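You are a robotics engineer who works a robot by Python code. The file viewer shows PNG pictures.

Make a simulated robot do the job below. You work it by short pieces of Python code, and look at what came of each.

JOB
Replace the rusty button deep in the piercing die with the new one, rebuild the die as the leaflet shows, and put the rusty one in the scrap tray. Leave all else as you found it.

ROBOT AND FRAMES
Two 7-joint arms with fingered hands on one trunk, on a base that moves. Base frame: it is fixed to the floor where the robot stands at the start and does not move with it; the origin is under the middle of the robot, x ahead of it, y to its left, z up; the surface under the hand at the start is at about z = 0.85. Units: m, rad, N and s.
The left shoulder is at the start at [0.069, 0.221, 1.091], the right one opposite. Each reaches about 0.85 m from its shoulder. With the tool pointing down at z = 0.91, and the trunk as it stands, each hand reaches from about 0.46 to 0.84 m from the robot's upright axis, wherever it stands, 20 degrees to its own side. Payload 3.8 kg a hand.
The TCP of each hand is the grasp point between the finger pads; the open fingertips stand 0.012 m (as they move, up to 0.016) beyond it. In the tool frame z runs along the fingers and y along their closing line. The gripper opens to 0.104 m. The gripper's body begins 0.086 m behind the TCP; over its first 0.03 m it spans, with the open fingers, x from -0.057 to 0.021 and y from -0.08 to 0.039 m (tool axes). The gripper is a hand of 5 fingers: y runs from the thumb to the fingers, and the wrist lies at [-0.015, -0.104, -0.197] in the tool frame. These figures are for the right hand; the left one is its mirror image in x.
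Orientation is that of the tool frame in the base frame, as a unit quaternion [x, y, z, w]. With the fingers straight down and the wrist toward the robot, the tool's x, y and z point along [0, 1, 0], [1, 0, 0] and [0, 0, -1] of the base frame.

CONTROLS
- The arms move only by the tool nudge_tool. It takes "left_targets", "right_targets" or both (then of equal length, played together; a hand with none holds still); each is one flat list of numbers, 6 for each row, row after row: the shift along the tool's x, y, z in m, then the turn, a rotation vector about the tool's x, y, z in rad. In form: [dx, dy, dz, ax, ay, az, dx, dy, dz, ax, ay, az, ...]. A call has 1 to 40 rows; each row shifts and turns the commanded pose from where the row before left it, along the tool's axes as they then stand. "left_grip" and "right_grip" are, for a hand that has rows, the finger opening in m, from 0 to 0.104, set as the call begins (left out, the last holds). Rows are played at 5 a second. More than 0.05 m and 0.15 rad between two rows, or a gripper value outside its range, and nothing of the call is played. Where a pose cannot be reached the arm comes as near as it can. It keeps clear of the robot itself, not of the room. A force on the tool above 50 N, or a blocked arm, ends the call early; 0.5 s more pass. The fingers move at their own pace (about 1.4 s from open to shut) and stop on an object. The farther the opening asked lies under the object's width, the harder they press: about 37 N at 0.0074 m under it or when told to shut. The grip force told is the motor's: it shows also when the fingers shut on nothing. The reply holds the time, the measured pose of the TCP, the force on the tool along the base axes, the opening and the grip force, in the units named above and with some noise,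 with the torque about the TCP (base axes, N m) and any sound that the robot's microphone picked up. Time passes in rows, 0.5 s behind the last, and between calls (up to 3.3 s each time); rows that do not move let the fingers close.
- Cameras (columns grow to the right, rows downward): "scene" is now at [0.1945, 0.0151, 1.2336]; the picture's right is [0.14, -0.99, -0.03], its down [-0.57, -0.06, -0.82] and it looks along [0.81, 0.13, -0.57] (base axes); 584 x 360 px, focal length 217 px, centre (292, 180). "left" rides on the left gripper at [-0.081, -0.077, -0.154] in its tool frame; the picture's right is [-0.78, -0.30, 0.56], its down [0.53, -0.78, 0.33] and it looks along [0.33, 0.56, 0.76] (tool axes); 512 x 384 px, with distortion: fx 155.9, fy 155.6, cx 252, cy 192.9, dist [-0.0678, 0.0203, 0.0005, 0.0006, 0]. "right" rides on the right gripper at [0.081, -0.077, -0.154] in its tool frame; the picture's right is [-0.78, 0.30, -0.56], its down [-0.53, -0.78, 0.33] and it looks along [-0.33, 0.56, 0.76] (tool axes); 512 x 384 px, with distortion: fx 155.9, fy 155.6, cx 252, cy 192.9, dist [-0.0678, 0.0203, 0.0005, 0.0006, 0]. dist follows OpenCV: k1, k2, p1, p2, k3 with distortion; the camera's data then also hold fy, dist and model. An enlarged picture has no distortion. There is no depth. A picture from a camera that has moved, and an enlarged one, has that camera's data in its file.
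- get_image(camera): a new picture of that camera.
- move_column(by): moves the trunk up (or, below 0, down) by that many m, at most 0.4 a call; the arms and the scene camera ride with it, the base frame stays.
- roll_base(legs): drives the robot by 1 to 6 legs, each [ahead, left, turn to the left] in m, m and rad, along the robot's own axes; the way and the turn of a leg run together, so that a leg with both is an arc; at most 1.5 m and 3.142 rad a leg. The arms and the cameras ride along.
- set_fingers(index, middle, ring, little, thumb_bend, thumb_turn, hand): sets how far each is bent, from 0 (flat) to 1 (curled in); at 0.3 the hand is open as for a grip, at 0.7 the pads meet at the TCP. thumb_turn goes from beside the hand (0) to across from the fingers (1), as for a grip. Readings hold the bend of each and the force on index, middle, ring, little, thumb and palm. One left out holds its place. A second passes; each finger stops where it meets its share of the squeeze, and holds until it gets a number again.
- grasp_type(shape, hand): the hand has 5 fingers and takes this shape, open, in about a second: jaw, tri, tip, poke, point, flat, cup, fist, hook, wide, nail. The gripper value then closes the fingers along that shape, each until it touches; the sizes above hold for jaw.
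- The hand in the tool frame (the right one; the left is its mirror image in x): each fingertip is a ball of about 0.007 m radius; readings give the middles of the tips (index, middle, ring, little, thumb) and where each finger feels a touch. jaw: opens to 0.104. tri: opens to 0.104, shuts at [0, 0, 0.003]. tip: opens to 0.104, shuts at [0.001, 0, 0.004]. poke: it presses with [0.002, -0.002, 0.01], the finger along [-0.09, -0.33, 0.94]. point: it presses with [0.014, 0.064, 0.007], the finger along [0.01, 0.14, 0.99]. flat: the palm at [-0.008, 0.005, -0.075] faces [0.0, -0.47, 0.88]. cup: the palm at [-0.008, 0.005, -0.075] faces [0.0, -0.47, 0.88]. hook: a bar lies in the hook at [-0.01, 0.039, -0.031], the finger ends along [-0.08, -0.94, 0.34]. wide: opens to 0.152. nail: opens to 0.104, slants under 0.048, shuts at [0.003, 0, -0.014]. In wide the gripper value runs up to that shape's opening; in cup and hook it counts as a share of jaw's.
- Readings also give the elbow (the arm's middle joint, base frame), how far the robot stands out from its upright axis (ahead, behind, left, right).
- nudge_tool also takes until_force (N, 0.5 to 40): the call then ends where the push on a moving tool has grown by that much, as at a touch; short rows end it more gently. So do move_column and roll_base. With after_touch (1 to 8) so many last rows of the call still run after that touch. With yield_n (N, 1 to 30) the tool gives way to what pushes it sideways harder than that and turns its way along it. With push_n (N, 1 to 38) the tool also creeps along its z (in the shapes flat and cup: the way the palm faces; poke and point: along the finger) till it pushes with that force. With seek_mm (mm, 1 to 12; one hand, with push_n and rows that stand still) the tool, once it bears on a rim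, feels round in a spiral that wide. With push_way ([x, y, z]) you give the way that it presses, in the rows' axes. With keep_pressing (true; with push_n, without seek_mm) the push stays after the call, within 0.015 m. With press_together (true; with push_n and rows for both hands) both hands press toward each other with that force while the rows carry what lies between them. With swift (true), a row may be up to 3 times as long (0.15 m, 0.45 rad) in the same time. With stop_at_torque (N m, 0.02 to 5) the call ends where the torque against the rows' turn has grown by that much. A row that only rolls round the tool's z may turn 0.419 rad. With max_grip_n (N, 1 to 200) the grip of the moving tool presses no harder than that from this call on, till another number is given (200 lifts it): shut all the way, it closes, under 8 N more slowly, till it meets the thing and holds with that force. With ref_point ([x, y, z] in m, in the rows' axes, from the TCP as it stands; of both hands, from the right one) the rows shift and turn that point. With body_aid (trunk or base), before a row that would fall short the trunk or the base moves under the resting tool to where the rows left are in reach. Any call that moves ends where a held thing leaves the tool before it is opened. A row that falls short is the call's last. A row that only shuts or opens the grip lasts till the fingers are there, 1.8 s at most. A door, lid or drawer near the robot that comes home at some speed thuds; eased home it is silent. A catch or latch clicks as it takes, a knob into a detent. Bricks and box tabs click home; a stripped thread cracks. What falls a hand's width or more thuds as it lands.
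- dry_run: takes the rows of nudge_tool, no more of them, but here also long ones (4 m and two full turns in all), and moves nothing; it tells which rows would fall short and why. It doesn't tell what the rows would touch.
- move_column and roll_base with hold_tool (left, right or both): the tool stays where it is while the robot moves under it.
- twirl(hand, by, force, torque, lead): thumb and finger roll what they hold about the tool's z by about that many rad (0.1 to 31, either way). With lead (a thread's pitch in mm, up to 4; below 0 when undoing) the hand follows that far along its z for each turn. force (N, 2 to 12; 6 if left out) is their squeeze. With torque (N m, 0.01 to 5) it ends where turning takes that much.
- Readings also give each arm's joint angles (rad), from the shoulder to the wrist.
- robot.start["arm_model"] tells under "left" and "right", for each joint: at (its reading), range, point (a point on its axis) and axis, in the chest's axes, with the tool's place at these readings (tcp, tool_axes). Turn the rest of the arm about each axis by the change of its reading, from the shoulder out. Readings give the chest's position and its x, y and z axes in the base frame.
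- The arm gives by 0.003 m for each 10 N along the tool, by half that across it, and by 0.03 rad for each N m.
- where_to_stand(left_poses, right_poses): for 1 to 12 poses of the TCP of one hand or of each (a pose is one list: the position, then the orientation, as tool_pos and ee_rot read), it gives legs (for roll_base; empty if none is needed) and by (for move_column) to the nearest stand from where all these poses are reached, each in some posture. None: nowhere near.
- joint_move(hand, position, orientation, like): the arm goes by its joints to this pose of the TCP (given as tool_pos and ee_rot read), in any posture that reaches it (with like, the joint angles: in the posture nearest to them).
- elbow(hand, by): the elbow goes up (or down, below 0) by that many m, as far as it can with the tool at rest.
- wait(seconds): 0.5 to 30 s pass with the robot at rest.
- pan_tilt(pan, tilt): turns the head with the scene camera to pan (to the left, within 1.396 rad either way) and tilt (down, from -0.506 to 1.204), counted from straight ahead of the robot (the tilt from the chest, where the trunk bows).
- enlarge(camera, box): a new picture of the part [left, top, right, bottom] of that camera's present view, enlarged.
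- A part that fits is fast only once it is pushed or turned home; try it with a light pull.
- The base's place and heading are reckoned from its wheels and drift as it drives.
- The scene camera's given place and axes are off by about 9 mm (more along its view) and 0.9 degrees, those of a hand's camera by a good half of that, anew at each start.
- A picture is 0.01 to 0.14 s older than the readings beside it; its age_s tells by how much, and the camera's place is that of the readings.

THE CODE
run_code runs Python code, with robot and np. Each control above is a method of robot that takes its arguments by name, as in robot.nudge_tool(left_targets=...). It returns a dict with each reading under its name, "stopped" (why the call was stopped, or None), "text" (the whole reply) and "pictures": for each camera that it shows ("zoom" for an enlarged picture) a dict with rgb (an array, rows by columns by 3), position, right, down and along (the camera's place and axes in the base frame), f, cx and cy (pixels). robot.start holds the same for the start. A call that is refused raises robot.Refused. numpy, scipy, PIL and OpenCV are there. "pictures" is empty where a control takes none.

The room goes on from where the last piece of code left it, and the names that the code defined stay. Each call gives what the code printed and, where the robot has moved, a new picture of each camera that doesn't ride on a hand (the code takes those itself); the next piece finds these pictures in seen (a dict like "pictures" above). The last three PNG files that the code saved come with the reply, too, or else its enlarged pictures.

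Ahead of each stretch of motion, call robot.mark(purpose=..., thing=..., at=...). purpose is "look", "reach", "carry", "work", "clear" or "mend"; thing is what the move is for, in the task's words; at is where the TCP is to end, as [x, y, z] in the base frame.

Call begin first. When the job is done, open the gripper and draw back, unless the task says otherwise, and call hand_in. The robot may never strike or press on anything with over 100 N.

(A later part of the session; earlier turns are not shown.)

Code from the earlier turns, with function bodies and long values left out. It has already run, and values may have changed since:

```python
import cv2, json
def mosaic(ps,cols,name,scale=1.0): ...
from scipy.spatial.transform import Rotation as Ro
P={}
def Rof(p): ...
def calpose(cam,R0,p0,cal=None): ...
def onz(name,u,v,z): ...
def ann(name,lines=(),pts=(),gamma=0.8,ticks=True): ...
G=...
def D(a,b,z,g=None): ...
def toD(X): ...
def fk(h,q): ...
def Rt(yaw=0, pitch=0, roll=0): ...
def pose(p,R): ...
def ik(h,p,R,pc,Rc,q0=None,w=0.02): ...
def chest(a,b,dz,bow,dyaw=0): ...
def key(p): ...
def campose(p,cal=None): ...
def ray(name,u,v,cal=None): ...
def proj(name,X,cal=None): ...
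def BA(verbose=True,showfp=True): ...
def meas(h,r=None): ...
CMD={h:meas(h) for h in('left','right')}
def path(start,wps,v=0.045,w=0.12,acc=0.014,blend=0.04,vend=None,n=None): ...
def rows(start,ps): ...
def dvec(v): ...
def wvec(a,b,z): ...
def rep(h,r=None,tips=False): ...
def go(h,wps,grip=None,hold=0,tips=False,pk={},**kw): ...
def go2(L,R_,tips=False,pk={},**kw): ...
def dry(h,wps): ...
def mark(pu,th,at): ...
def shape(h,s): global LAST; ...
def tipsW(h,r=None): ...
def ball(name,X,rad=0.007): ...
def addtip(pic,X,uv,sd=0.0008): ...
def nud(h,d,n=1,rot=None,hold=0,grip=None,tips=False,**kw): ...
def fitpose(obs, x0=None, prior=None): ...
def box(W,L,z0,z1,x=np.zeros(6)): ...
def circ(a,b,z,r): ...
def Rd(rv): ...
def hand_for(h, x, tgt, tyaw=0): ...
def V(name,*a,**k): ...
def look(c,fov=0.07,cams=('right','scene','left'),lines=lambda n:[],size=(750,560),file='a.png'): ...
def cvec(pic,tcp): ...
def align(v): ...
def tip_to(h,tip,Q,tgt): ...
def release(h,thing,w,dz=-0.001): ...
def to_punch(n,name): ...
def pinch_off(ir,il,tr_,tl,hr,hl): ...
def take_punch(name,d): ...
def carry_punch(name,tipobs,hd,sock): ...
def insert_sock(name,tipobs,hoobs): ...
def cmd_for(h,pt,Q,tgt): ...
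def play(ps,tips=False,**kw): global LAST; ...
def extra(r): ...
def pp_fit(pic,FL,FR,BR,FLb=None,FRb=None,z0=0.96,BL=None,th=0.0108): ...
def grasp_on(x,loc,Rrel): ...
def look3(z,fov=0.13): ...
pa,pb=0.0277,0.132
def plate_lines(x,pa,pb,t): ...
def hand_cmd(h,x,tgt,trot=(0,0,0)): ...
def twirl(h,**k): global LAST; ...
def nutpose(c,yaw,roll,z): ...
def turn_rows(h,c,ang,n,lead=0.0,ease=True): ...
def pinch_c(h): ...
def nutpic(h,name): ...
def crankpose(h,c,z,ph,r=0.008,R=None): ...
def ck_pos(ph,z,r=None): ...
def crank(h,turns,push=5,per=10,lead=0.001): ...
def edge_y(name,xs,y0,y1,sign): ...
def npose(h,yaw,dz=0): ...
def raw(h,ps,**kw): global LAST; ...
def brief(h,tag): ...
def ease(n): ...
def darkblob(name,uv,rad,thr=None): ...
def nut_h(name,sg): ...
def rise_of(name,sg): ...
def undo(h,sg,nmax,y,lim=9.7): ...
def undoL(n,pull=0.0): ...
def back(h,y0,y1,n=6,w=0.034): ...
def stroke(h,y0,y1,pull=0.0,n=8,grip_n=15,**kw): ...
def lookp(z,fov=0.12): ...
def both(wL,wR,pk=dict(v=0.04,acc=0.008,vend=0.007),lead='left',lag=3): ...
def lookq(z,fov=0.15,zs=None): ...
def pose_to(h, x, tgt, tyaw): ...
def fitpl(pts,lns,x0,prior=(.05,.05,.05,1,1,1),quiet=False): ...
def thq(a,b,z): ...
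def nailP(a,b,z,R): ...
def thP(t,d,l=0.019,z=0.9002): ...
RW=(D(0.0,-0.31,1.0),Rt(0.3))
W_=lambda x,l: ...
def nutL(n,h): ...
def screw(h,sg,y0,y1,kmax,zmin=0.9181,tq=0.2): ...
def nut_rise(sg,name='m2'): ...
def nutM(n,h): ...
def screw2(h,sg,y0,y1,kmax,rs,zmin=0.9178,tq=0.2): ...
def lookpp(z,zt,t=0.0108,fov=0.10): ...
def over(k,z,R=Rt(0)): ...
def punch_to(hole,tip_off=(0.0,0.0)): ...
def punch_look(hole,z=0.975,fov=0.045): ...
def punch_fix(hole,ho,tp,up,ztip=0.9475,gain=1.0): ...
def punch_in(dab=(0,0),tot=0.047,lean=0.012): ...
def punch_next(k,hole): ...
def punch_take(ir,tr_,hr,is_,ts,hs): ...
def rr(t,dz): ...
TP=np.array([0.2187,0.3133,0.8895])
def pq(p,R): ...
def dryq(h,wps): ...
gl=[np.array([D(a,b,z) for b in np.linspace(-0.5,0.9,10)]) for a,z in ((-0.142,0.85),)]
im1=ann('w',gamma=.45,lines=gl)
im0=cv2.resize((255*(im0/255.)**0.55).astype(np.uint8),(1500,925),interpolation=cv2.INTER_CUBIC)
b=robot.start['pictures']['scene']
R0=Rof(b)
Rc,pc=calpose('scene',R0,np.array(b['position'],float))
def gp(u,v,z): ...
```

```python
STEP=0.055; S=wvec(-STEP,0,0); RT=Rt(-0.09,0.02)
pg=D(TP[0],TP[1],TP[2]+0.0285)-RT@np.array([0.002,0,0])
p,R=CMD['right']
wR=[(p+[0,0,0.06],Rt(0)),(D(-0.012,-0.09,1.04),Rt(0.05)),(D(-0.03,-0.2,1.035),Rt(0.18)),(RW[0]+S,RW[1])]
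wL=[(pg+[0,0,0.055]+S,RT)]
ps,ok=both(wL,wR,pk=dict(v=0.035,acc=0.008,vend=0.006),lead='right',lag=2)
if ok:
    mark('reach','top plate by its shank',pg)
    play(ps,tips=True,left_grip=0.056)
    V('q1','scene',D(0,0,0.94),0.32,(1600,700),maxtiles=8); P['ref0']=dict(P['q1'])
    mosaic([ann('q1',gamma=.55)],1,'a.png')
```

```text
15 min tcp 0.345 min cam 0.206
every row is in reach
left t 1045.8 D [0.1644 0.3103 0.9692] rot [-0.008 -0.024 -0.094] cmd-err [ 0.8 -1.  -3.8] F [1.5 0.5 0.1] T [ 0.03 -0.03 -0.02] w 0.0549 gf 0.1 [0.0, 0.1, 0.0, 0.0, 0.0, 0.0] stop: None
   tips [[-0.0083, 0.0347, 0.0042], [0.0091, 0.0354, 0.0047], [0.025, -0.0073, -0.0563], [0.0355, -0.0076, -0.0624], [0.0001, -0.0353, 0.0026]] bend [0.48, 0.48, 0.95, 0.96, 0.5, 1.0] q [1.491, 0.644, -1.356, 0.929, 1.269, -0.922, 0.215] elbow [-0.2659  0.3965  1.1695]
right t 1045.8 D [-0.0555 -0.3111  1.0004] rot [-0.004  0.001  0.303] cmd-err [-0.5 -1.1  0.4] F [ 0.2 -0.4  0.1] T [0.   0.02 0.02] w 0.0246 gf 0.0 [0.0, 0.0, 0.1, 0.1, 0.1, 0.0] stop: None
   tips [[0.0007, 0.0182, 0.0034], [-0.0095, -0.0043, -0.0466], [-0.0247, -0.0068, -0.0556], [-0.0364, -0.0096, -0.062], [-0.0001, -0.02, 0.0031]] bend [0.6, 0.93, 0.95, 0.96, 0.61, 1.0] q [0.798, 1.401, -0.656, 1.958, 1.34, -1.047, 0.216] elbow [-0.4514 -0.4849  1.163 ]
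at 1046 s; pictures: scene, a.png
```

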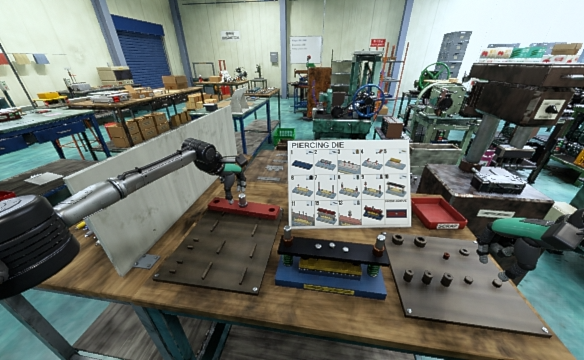

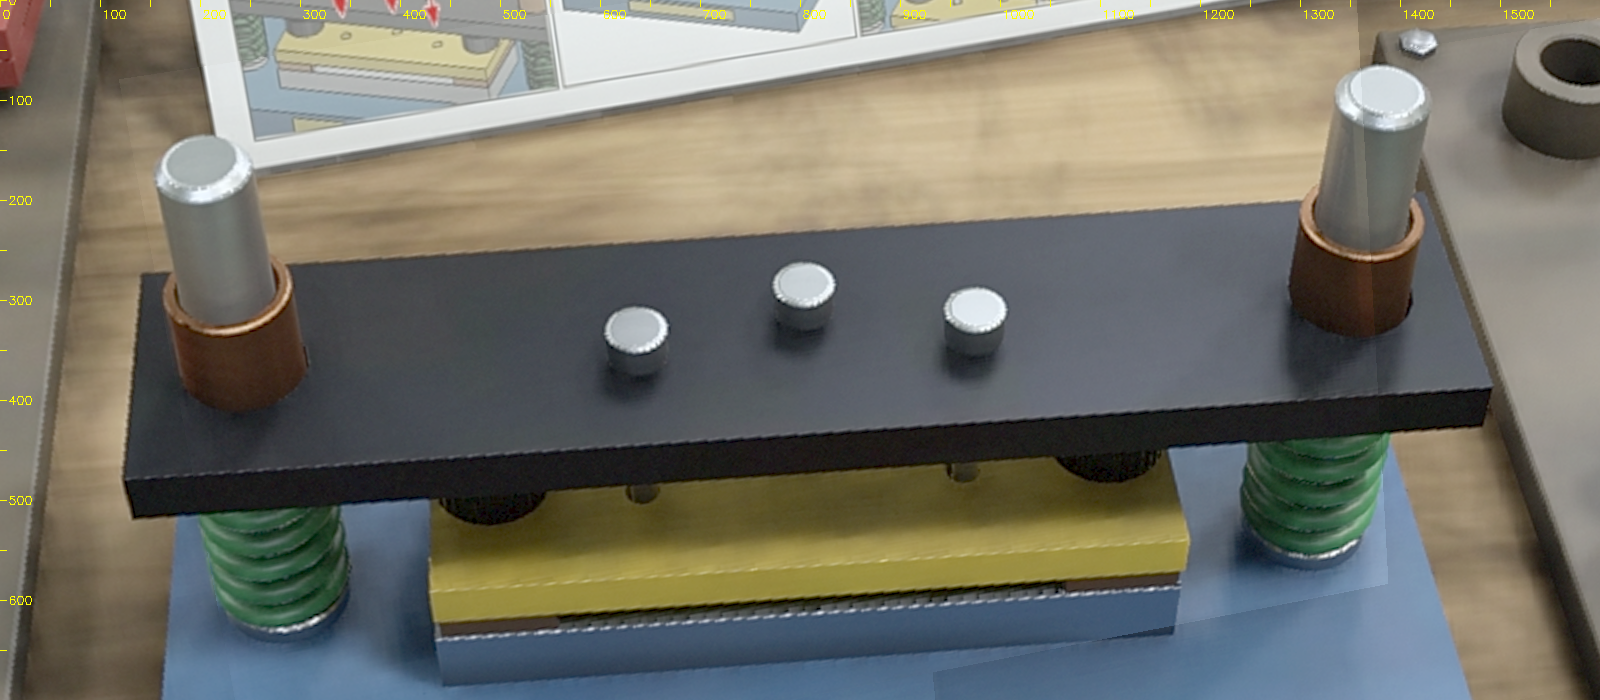

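```python
mark('reach','top plate by its shank',pg)
LAST=robot.roll_base(legs=[[STEP,0,0]])
print(LAST['stopped'],LAST['robot x, y, heading']); extra(LAST)
for h in ('left','right'):
    CMD[h]=meas(h); rep(h)
V('q1','scene',D(0,0,0.94),0.32,(1600,700),maxtiles=8)
Ls=box(pa,pb,-0.0108,0,np.array([0,0,0.946,0,0,0]))+[circ(0,s*0.11,0.9995,0.007) for s in (1,-1)]+box(G['Wb'],G['Lb'],G['zt'],G['zb'])
V('vl','left',D(TP[0],TP[1],0.925),0.13,(800,700),maxtiles=4); V('vs','scene',D(TP[0],TP[1],0.925),0.13,(800,700),maxtiles=4)
Lt=box(pa,pb,-0.019,0,np.r_[TP,0,0,-0.09])+[circ(TP[0],TP[1],TP[2]+0.0466,0.01)]
mosaic([ann('q1',gamma=.55,lines=Ls),np.hstack([ann(n,gamma=.7,lines=Lt) for n in ('vl','vs')])],1,'a.png')
```

```text
None [0.2251, 0.271, -0.296]
left t 1047.3 D [0.2208 0.3118 0.9683] rot [-0.008 -0.021 -0.094] cmd-err [0. 0. 0.] F [-0.9 -0.5 -0.3] T [0.02 0.04 0.  ] w 0.0549 gf 0.0 [0.0, 0.0, 0.0, 0.0, 0.0, 0.0] stop: None
right t 1047.3 D [ 0.0013 -0.3113  0.999 ] rot [-0.005  0.004  0.304] cmd-err [0. 0. 0.] F [-0.4 -0.1  0.2] T [-0.04 -0.    0.01] w 0.0246 gf 0.0 [0.0, 0.0, 0.0, 0.1, 0.0, 0.1] stop: None
at 1047 s; pictures: scene, a.png
```

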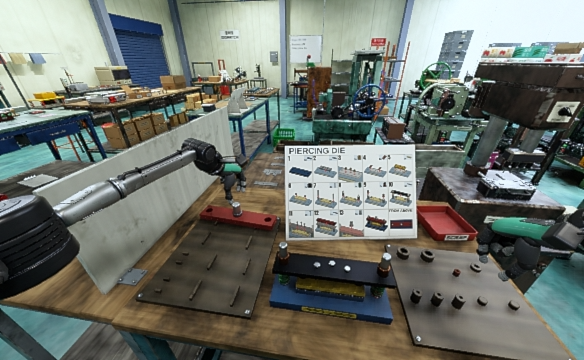

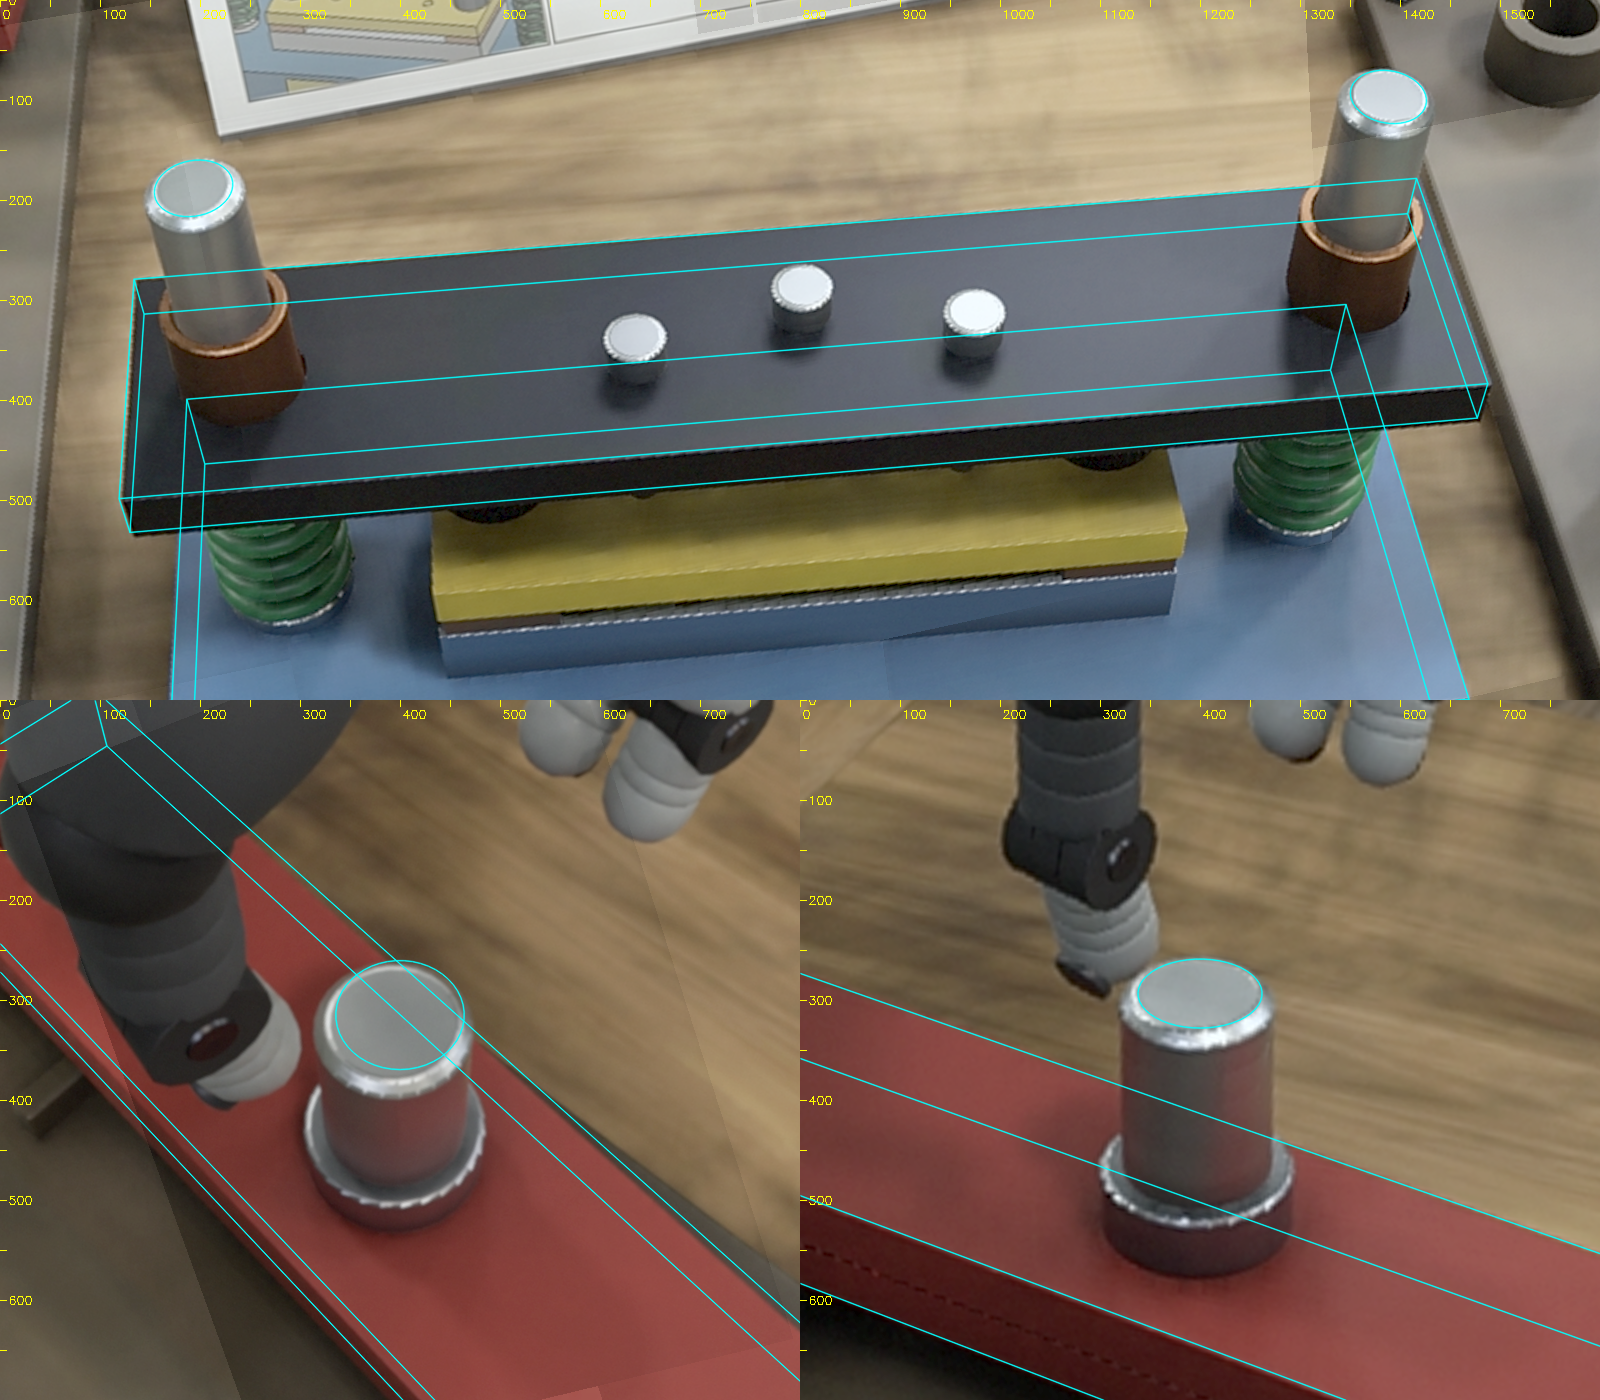

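```python
RT=Rt(-0.09,0.01); pg=D(TP[0],TP[1]+0.0003,TP[2]+0.0295)-RT@np.array([0.0012,0,0])
mark('reach','top plate by its shank',pg)
go('left',[(pg,RT)],pk=dict(v=0.018,acc=0.007,vend=0.003),tips=True)
V('vl','left',D(TP[0],TP[1],0.918),0.11,(800,700),maxtiles=4); V('vs','scene',D(TP[0],TP[1],0.918),0.11,(800,700),maxtiles=4)
T=tipsW('left'); print([toD(t) for t in T[[0,1,4]]])
mosaic([ann(n,gamma=.7,pts=T[[0,1,4]]) for n in ('vl','vs')],2,'a.png')
```

```text
left t 1048.9 D [0.2171 0.3104 0.9202] rot [ 0.001 -0.013 -0.096] cmd-err [-1.4 -2.   1.2] F [ 0.4  0.2 -0.4] T [ 0.01 -0.01 -0.01] w 0.0549 gf 0.1 [0.0, 0.0, 0.1, 0.1, 0.0, 0.0] stop: None
   tips [[-0.0083, 0.0347, 0.0042], [0.0091, 0.0354, 0.0047], [0.025, -0.0073, -0.0563], [0.0355, -0.0076, -0.0624], [0.0001, -0.0353, 0.0026]] bend [0.48, 0.48, 0.95, 0.96, 0.5, 1.0] q [1.412, 0.616, -1.356, 0.88, 1.246, -0.85, 0.204] elbow [-0.209   0.3878  1.1458]
[array([0.2509, 0.2988, 0.9164]), array([0.2533, 0.316 , 0.916 ]), array([0.1821, 0.3139, 0.9171])]
at 1049 s; pictures: scene, a.png
```

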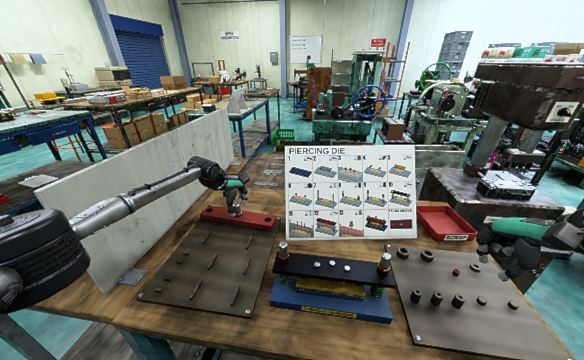

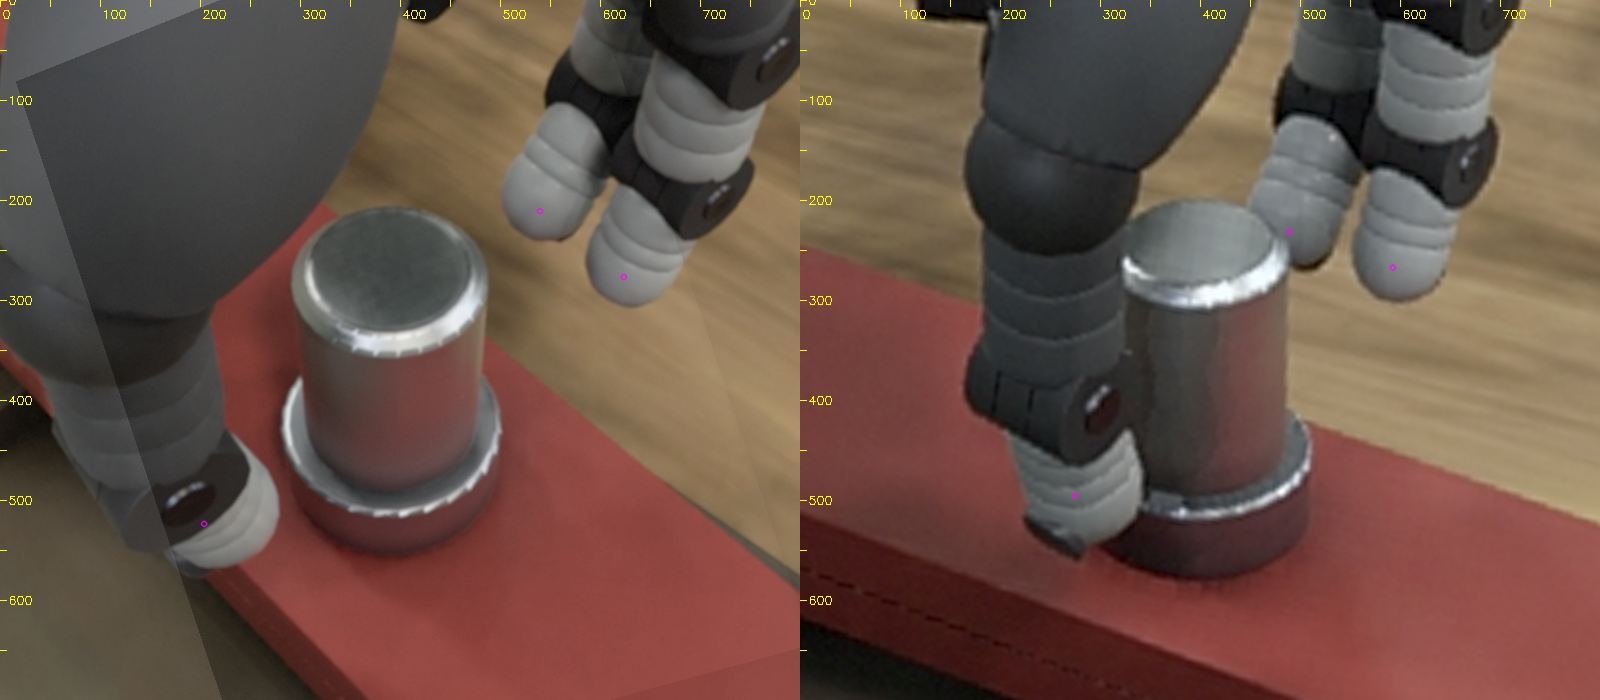

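```python
pm,Rm=meas('left'); pn=pm+wvec(0.0012,0.0034,-0.001)
play({'left':[(pn,RT)]*2},left_grip=0.036)
p,R=CMD['left']
play({'left':[(p,R)]*2},left_grip=0.0,max_grip_n=22,tips=True)
V('vl','left',D(TP[0],TP[1],0.918),0.11,(800,700),maxtiles=4); V('vs','scene',D(TP[0],TP[1],0.918),0.11,(800,700),maxtiles=4)
mosaic([ann(n,gamma=.7,lines=Lt) for n in ('vl','vs')],2,'a.png')
```

```text
left t 1049.8 D [0.2171 0.3128 0.9196] rot [-0.001 -0.012 -0.089] cmd-err [-1.2 -1.   0.4] F [-0.4  0.5  0.1] T [-0.01 -0.04 -0.01] w 0.0364 gf 0.1 [0.1, 0.0, 0.0, 0.1, 0.0, 0.1] stop: None
left t 1051.6 D [0.2171 0.3126 0.9193] rot [-0.001 -0.012 -0.089] cmd-err [-0.8 -0.9 -0. ] F [ 0.5  0.4 -0.5] T [-0.03  0.01  0.04] w 0.0151 gf 20.3 [7.9, 7.1, 0.0, 0.0, 16.0, 0.0] stop: None
   tips [[-0.0087, 0.0111, 0.0039], [0.0087, 0.0102, 0.0034], [0.025, -0.0071, -0.06], [0.0357, -0.0072, -0.0658], [0.0, -0.0209, 0.0022]] bend [0.67, 0.68, 0.98, 0.99, 0.59, 1.0] q [1.41, 0.618, -1.356, 0.88, 1.243, -0.848, 0.213] elbow [-0.2114  0.3902  1.1464]
   > left_mean force: [0.17, -0.18, 0.16]
   > left_touch: [[-0.0066, 0.0074, 0.004], [0.007, 0.0062, 0.0038], -, -, [-0.0002, -0.0168, 0.0037]]
   > right_mean force: [-0.12, 0.06, 0.07]
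at 1052 s; pictures: scene, a.png
```

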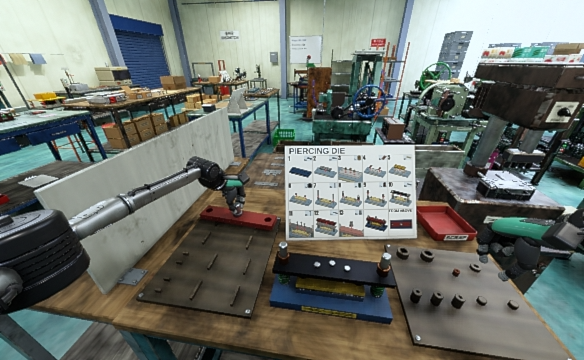

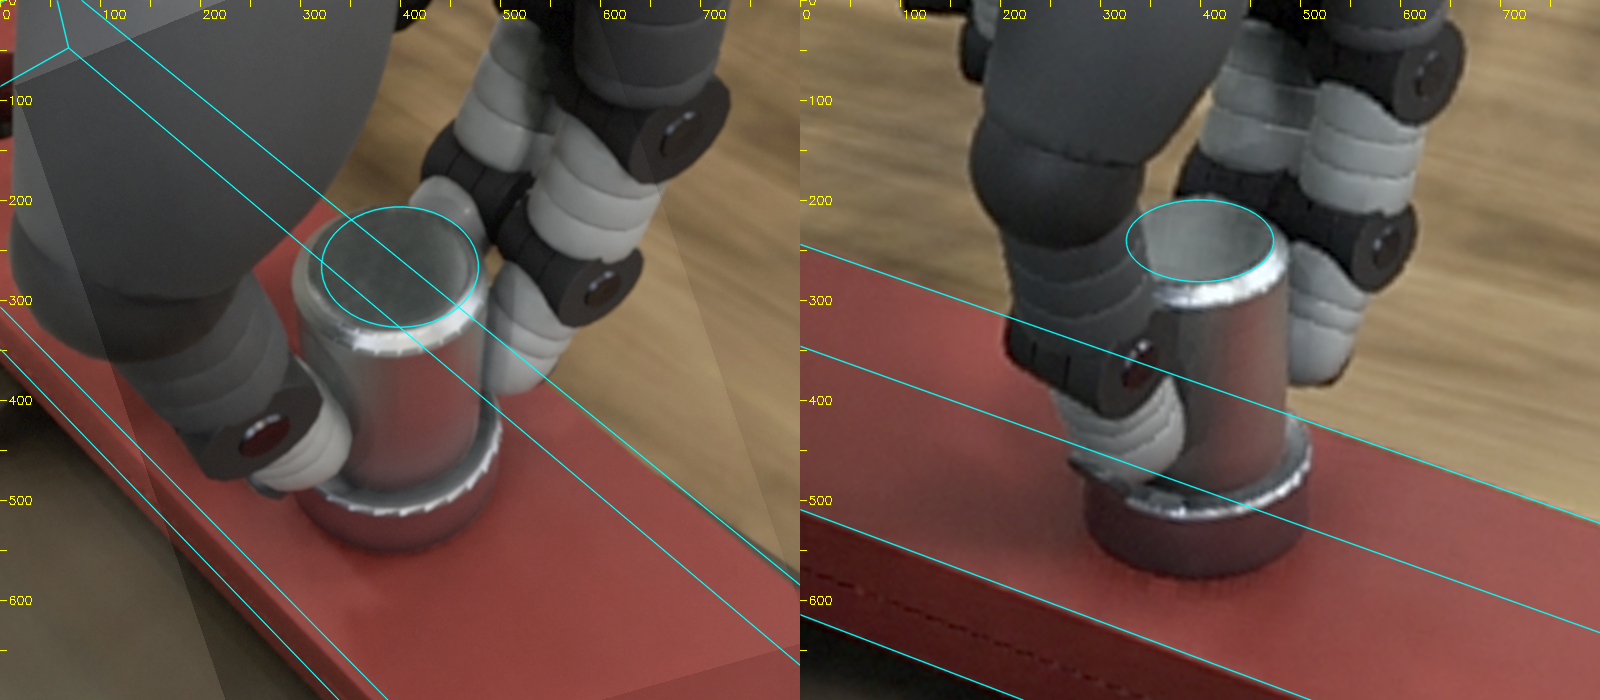

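```python
p,R=CMD['left']; mark('carry','top plate onto the die',D(0,0,0.9945))
go('left',[(p+[0,0,0.03],R)],pk=dict(v=0.01,acc=0.003,vend=0.006),tips=True)
V('w','scene',D(0.215,0.312,0.915),0.35,(1600,800),maxtiles=8)
mosaic([ann('w',gamma=.7)],1,'a.png')
```

```text
left t 1053.9 D [0.2173 0.3144 0.9494] rot [-0.001 -0.012 -0.089] cmd-err [-0.4  1.3  0.1] F [ 0.3 -0.3 -8.8] T [ 0.01 -0.01  0.02] w 0.0133 gf 22.4 [9.9, 9.5, 0.1, 0.0, 18.9, 0.0] stop: None
   tips [[-0.0109, 0.0104, 0.0028], [0.0084, 0.0111, 0.004], [0.0245, -0.0046, -0.0651], [0.0369, -0.0048, -0.0712], [0.0, -0.0209, 0.0022]] bend [0.67, 0.67, 1.0, 1.0, 0.59, 1.0] q [1.45, 0.641, -1.337, 0.925, 1.236, -0.911, 0.225] elbow [-0.2105  0.3981  1.1544]
   > left_touch: [[-0.0081, 0.007, 0.0043], [0.005, 0.0071, 0.0047], -, -, [-0.0007, -0.0163, 0.0029]]
at 1054 s; pictures: scene, a.png
```

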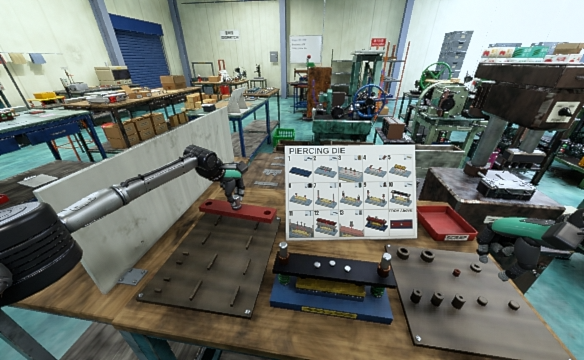

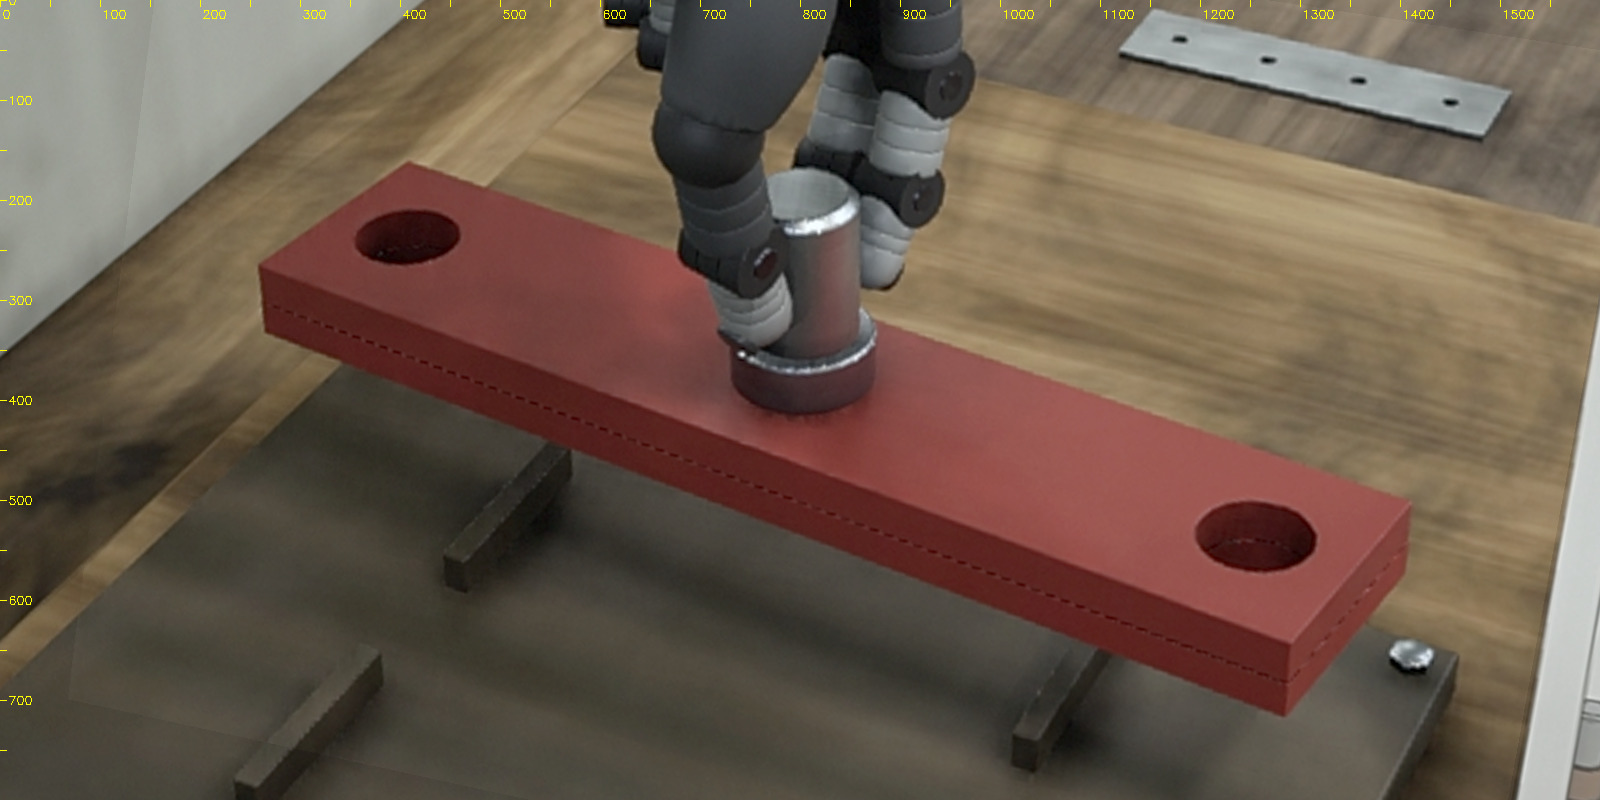

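```python
def topfit(FL,BL,FR,BR,FLb,FRb,hL,hR,x0,n='w'):
    L=[(-pa,pb,0),(pa,pb,0),(-pa,-pb,0),(pa,-pb,0),(-pa,pb,-0.019),(-pa,-pb,-0.019),(0,0.11,0),(0,-0.11,0)]
    return fitpose([(n,l,*uv) for l,uv in zip(L,(FL,BL,FR,BR,FLb,FRb,hL,hR)) if uv is not None],x0)
x=topfit((259,265),(408,161),(1292,644),(1413,503),(265,332),(1286,717),(408,237),(1256,536),[0.218,0.314,0.918,0,0,-0.09])
pn,Rn=hand_cmd('left',x,(0,0,1.0275)); print(toD(pn),Ro.from_matrix(Rn@Rt(0).T).as_rotvec())
p,R=CMD['left']
wp=[(D(0.20,0.313,0.985),R),(D(0.10,0.305,1.045),Rn),(D(0.025,0.25,1.072),Rn),(pn+wvec(0,0.07,0.014),Rn),(pn,Rn)]
ps=path(CMD['left'],wp,v=0.028,acc=0.005,vend=0.003,blend=0.05); print(len(ps))
print(robot.dry_run(left_targets=rows(CMD['left'],ps))['text'].split('\n')[0])
for q in ps: print(toD(q[0]).round(3),end=' ')
```

```text
pose [ 0.2177  0.3123  0.9194 -0.018   0.0105 -0.1211] res [-0.9 -1.1 -0.1 -0.2  0.5 -1.  -0.6 -0.3  1.1  1.  -0.1  1.2  0.2  0.1 -0.   0.3]
[-0.0006  0.0002  1.0574] [ 0.0114 -0.025   0.0316]
25
every row is in reach
[0.215 0.313 0.954] [0.211 0.313 0.962] [0.203 0.313 0.974] [0.19  0.312 0.988] [0.171 0.311 1.002] [0.149 0.309 1.016] [0.126 0.306 1.029] [0.103 0.3   1.041] [0.081 0.289 1.051] [0.06  0.275 1.059] [0.041 0.257 1.066] [0.027 0.234 1.07 ] [0.019 0.209 1.072] [0.015 0.182 1.072] [0.012 0.155 1.072] [0.008 0.129 1.072] [0.004 0.103 1.071] [0.002 0.08  1.07 ] [0.001 0.06  1.068] [-0.     0.043  1.065] [-0.001  0.029  1.063] [-0.001  0.017  1.061] [-0.001  0.009  1.059] [-0.001  0.003  1.058] [-0.001  0.     1.057]
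at 1054 s; pictures: scene
```

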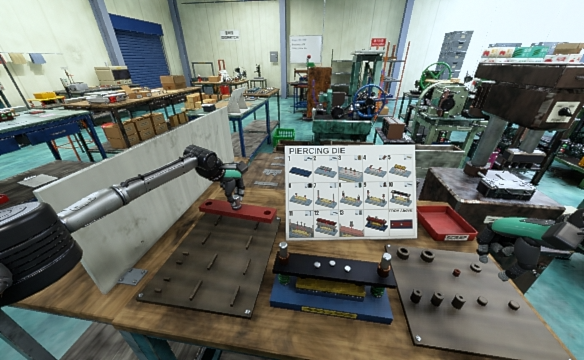

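```python
mark('carry','top plate onto the die',pn)
play({'left':ps},tips=True)
def looktp(z,zt,fov=0.10,lines=True):
    xg=np.array([0,0,zt,0,0,0])
    V('w','scene',D(0,0,z),0.33,(1600,700),maxtiles=8); V('vr','right',D(0,-0.11,z),fov,(800,700),maxtiles=4); V('vl','left',D(0,-0.11,z),fov,(800,700),maxtiles=4)
    Ls=(box(pa,pb,-0.019,0,xg)+[circ(0,s*0.11,zt,0.0122) for s in (1,-1)]) if lines else []
    mosaic([ann('w',gamma=.55,lines=Ls),np.hstack([ann(n,gamma=.55,lines=Ls) for n in ('vr','vl')])],1,'a.png')
looktp(1.01,1.0275,lines=False)
```

```text
left t 1059.4 D [-0.0004  0.0015  1.057 ] rot [ 0.021 -0.018  0.026] cmd-err [ 0.2  1.3 -0.4] F [-0.2  0.4 -7.9] T [ 0.03 -0.04  0.  ] w 0.0132 gf 22.2 [9.9, 9.5, 0.0, 0.0, 17.7, 0.0] stop: None
   tips [[-0.0089, 0.0114, 0.0041], [0.0095, 0.0099, 0.004], [0.0252, -0.0048, -0.066], [0.0369, -0.0048, -0.0712], [0.0005, -0.0201, 0.0021]] bend [0.67, 0.68, 1.0, 1.0, 0.59, 1.0] q [1.656, 0.387, -1.429, 1.836, 0.942, -1.637, 1.4] elbow [-0.1786  0.3267  1.2073]
   > left_touch: [[-0.0075, 0.0084, 0.0041], [0.0068, 0.006, 0.0038], -, -, [-0.0006, -0.0162, 0.0034]]
at 1059 s; pictures: scene, a.png
```

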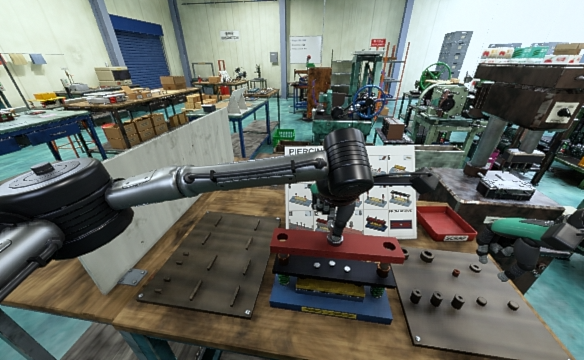

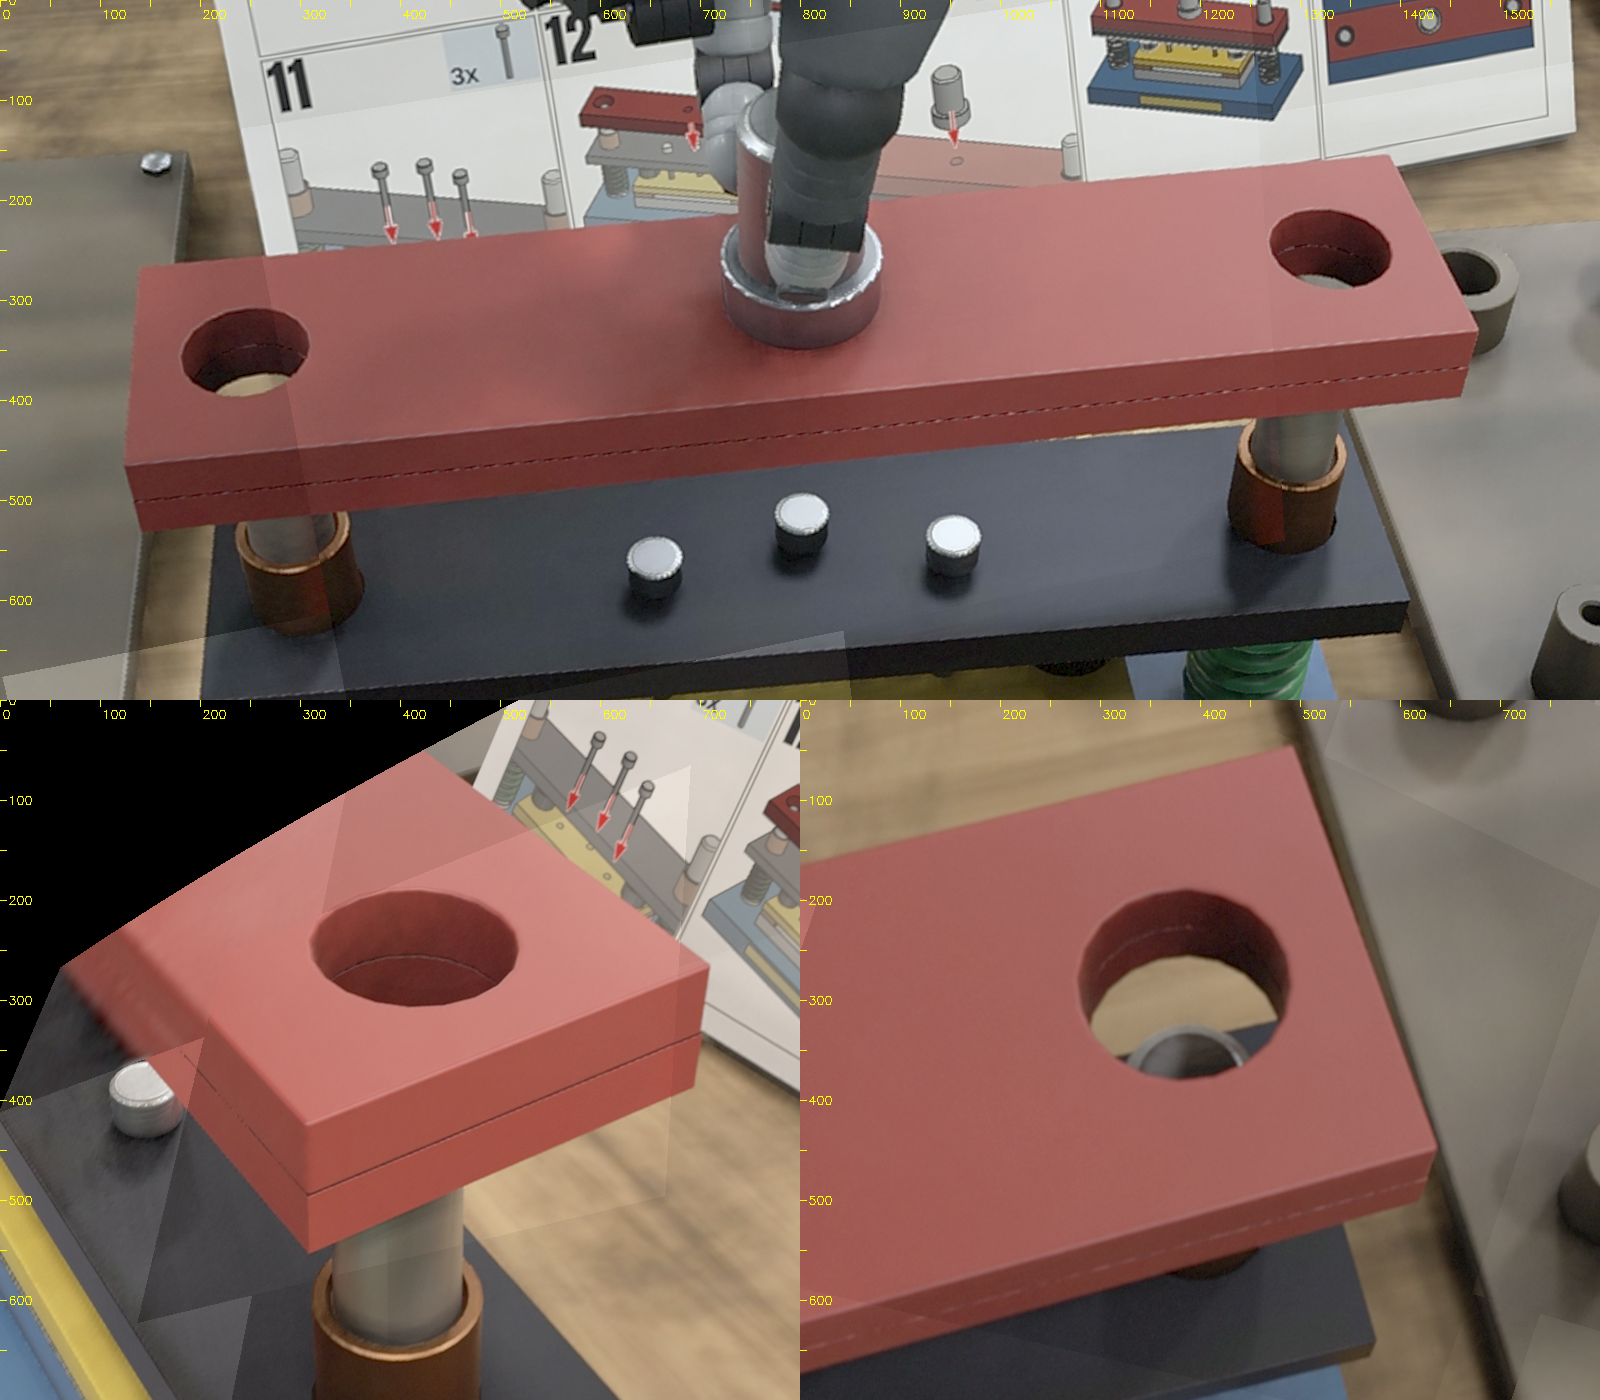

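```python
x=topfit((125,465),(141,267),(1478,328),(1389,154),(141,532),(1461,397),(245,352),(1330,248),[0,0,1.027,0,0,0])
# bushes in the same picture, as a check of the frame
for uv in ((292,537),(1291,450)): print(toD(onz('w',*uv,0.9665)))
```

```text
pose [-0.0014 -0.      1.0261  0.0049  0.0168  0.0377] res [-1.5 -0.7 -1.3  1.3  0.6  0.9  0.7 -0.2  1.6  0.2 -1.  -0.4  1.2 -0.8 -0.4 -0.3]
[-0.0018  0.1101  0.9665]
[ 0.0006 -0.11    0.9665]
at 1059 s; pictures: none, as the robot has not moved
```

```python
p1,R1=hand_cmd('left',x,(0,0,1.0225)); p2=p1+[0,0,0.9900-1.0225]
p,R=CMD['left']
ps=[((p+p1)/2,Ro.from_rotvec(0.6*Ro.from_matrix(R1@R.T).as_rotvec()).as_matrix()@R),(p1,R1)]+[(p1+[0,0,-z],R1) for z in (0.003,0.007,0.012,0.017,0.022,0.027,0.0305,0.0325)]
mark('carry','top plate onto the die',p2)
play({'left':ps},tips=True,until_force=6)
looktp(0.975,0.99,lines=False)
```

```text
left t 1061.8 D [0.0009 0.002  1.021 ] rot [ 0.016 -0.036 -0.006] cmd-err [ 0.5  1.6 -0.4] F [ 0.3 -0.5 -9.1] T [ 0.01 -0.04 -0.05] w 0.0134 gf 21.8 [12.0, 10.8, 0.1, 0.1, 18.0, 0.1] stop: None
   tips [[-0.0076, 0.0116, 0.0044], [0.0101, 0.0105, 0.0042], [0.0252, -0.0048, -0.066], [0.0369, -0.0048, -0.0712], [-0.0001, -0.0201, 0.0022]] bend [0.66, 0.68, 1.0, 1.0, 0.59, 1.0] q [1.593, 0.412, -1.473, 1.866, 0.859, -1.571, 1.408] elbow [-0.1793  0.3319  1.1897]
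   > left_touch: [[-0.0062, 0.0081, 0.0051], [0.007, 0.0069, 0.0047], -, -, [-0.0012, -0.0149, 0.0031]]
at 1062 s; pictures: scene, a.png
```

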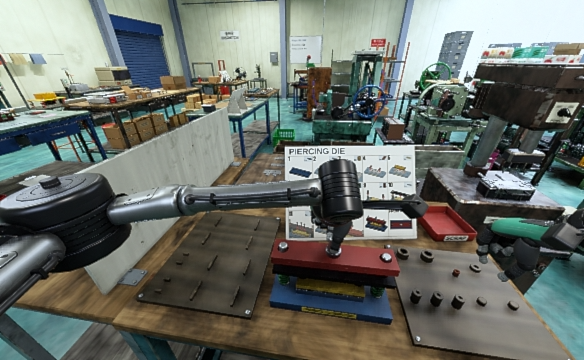

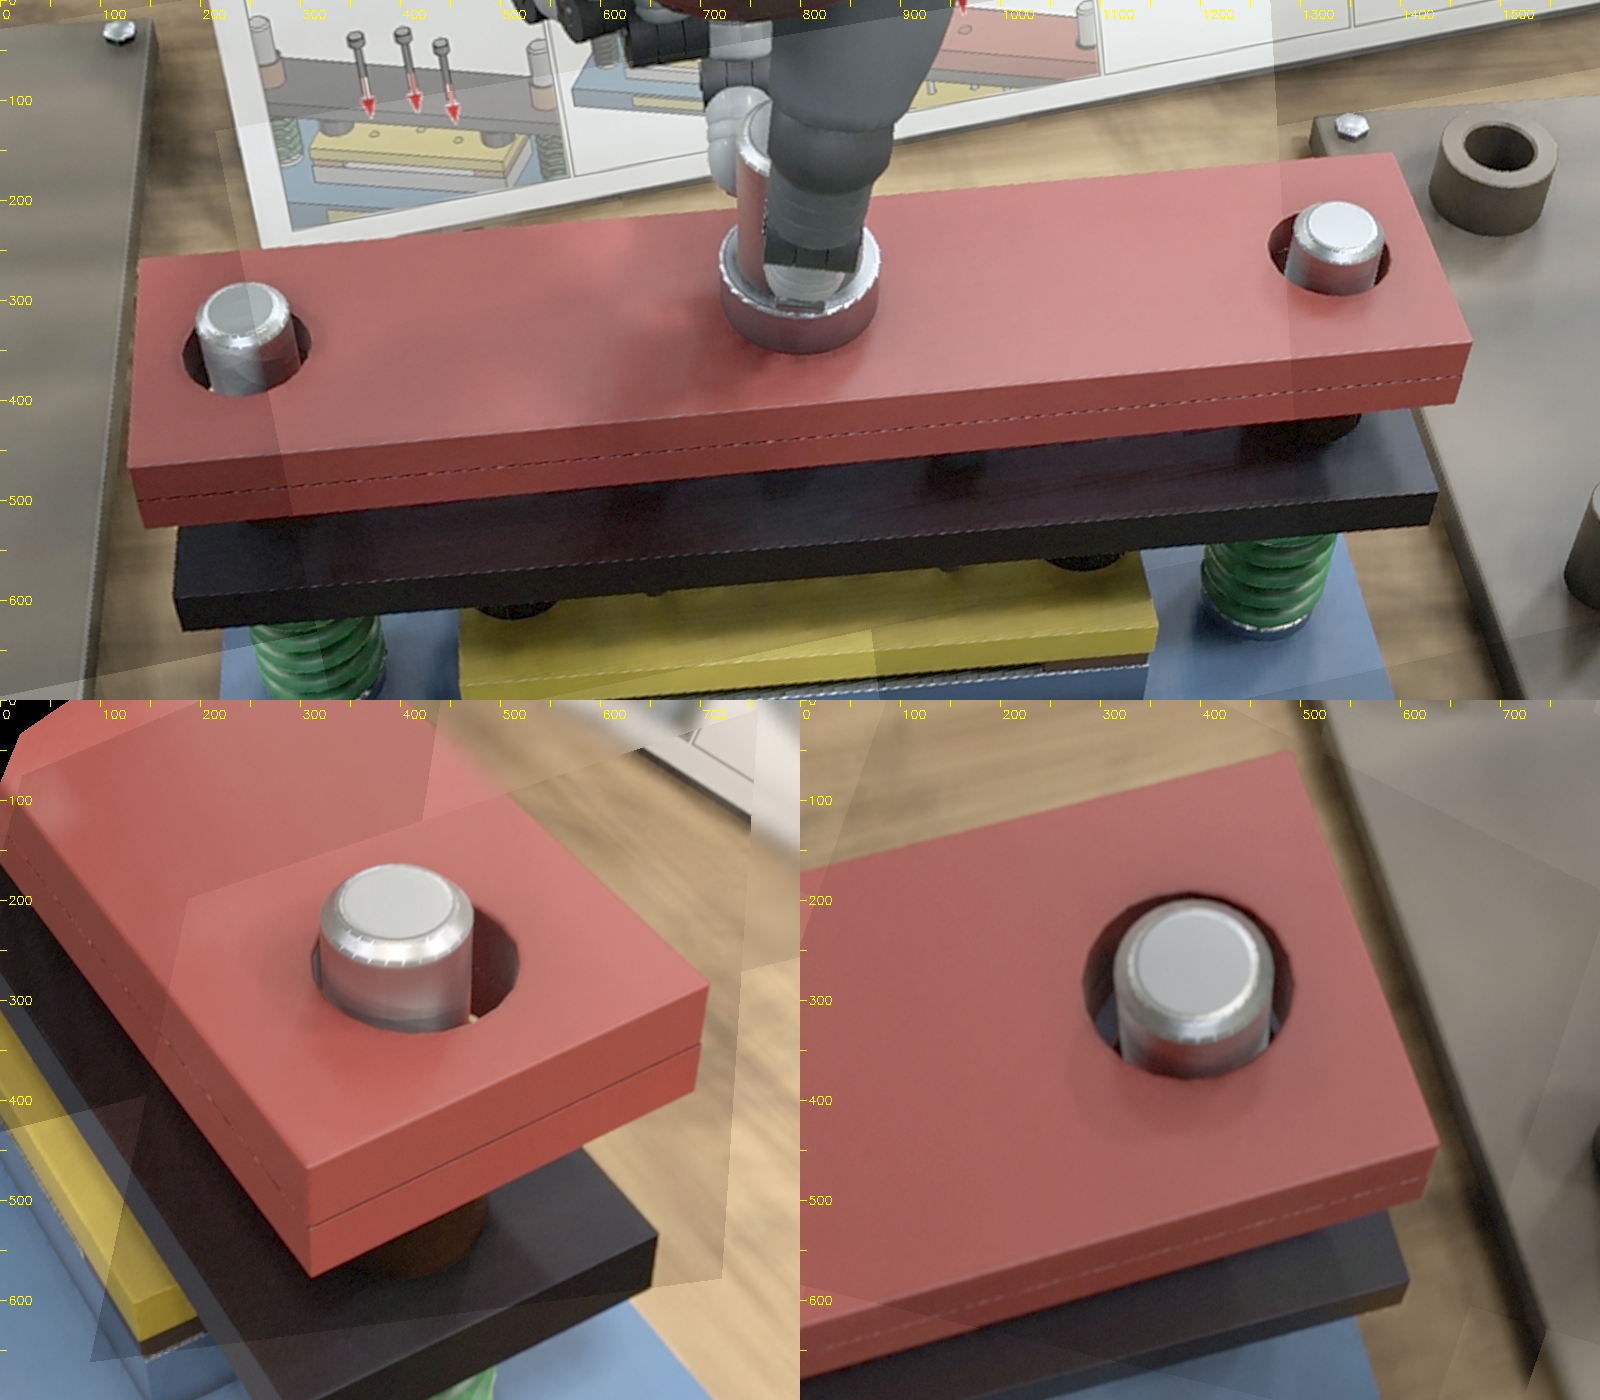

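```python
x=topfit((128,468),(139,260),(1472,342),(1393,153),(145,528),(1453,403),(247,349),(1330,251),[0,0,0.99,0,0,0])
for uv in ((242,309),(1339,224)): print(toD(onz('w',*uv,0.9995)))
print(toD(onz('vr',396,201,0.9995)),toD(onz('vr',415,261,0.9897)))
print(toD(onz('vl',397,264,0.9995)),toD(onz('vl',388,285,0.9897)))
```

```text
pose [-0.0001  0.0002  0.9902  0.0117 -0.0043  0.028 ] res [-0.6 -0.8  0.6 -1.   1.1 -0.7 -0.5 -1.2  0.5  1.4  0.6  0.7  0.   0.1 -1.8  1.4]
[0.0001 0.1099 0.9995]
[ 0.0006 -0.1097  0.9995]
[-0.0005 -0.11    0.9995] [ 0.0017 -0.1107  0.9897]
[-0.0001 -0.1096  0.9995] [ 0.0022 -0.1091  0.9897]
at 1062 s; pictures: none, as the robot has not moved
```

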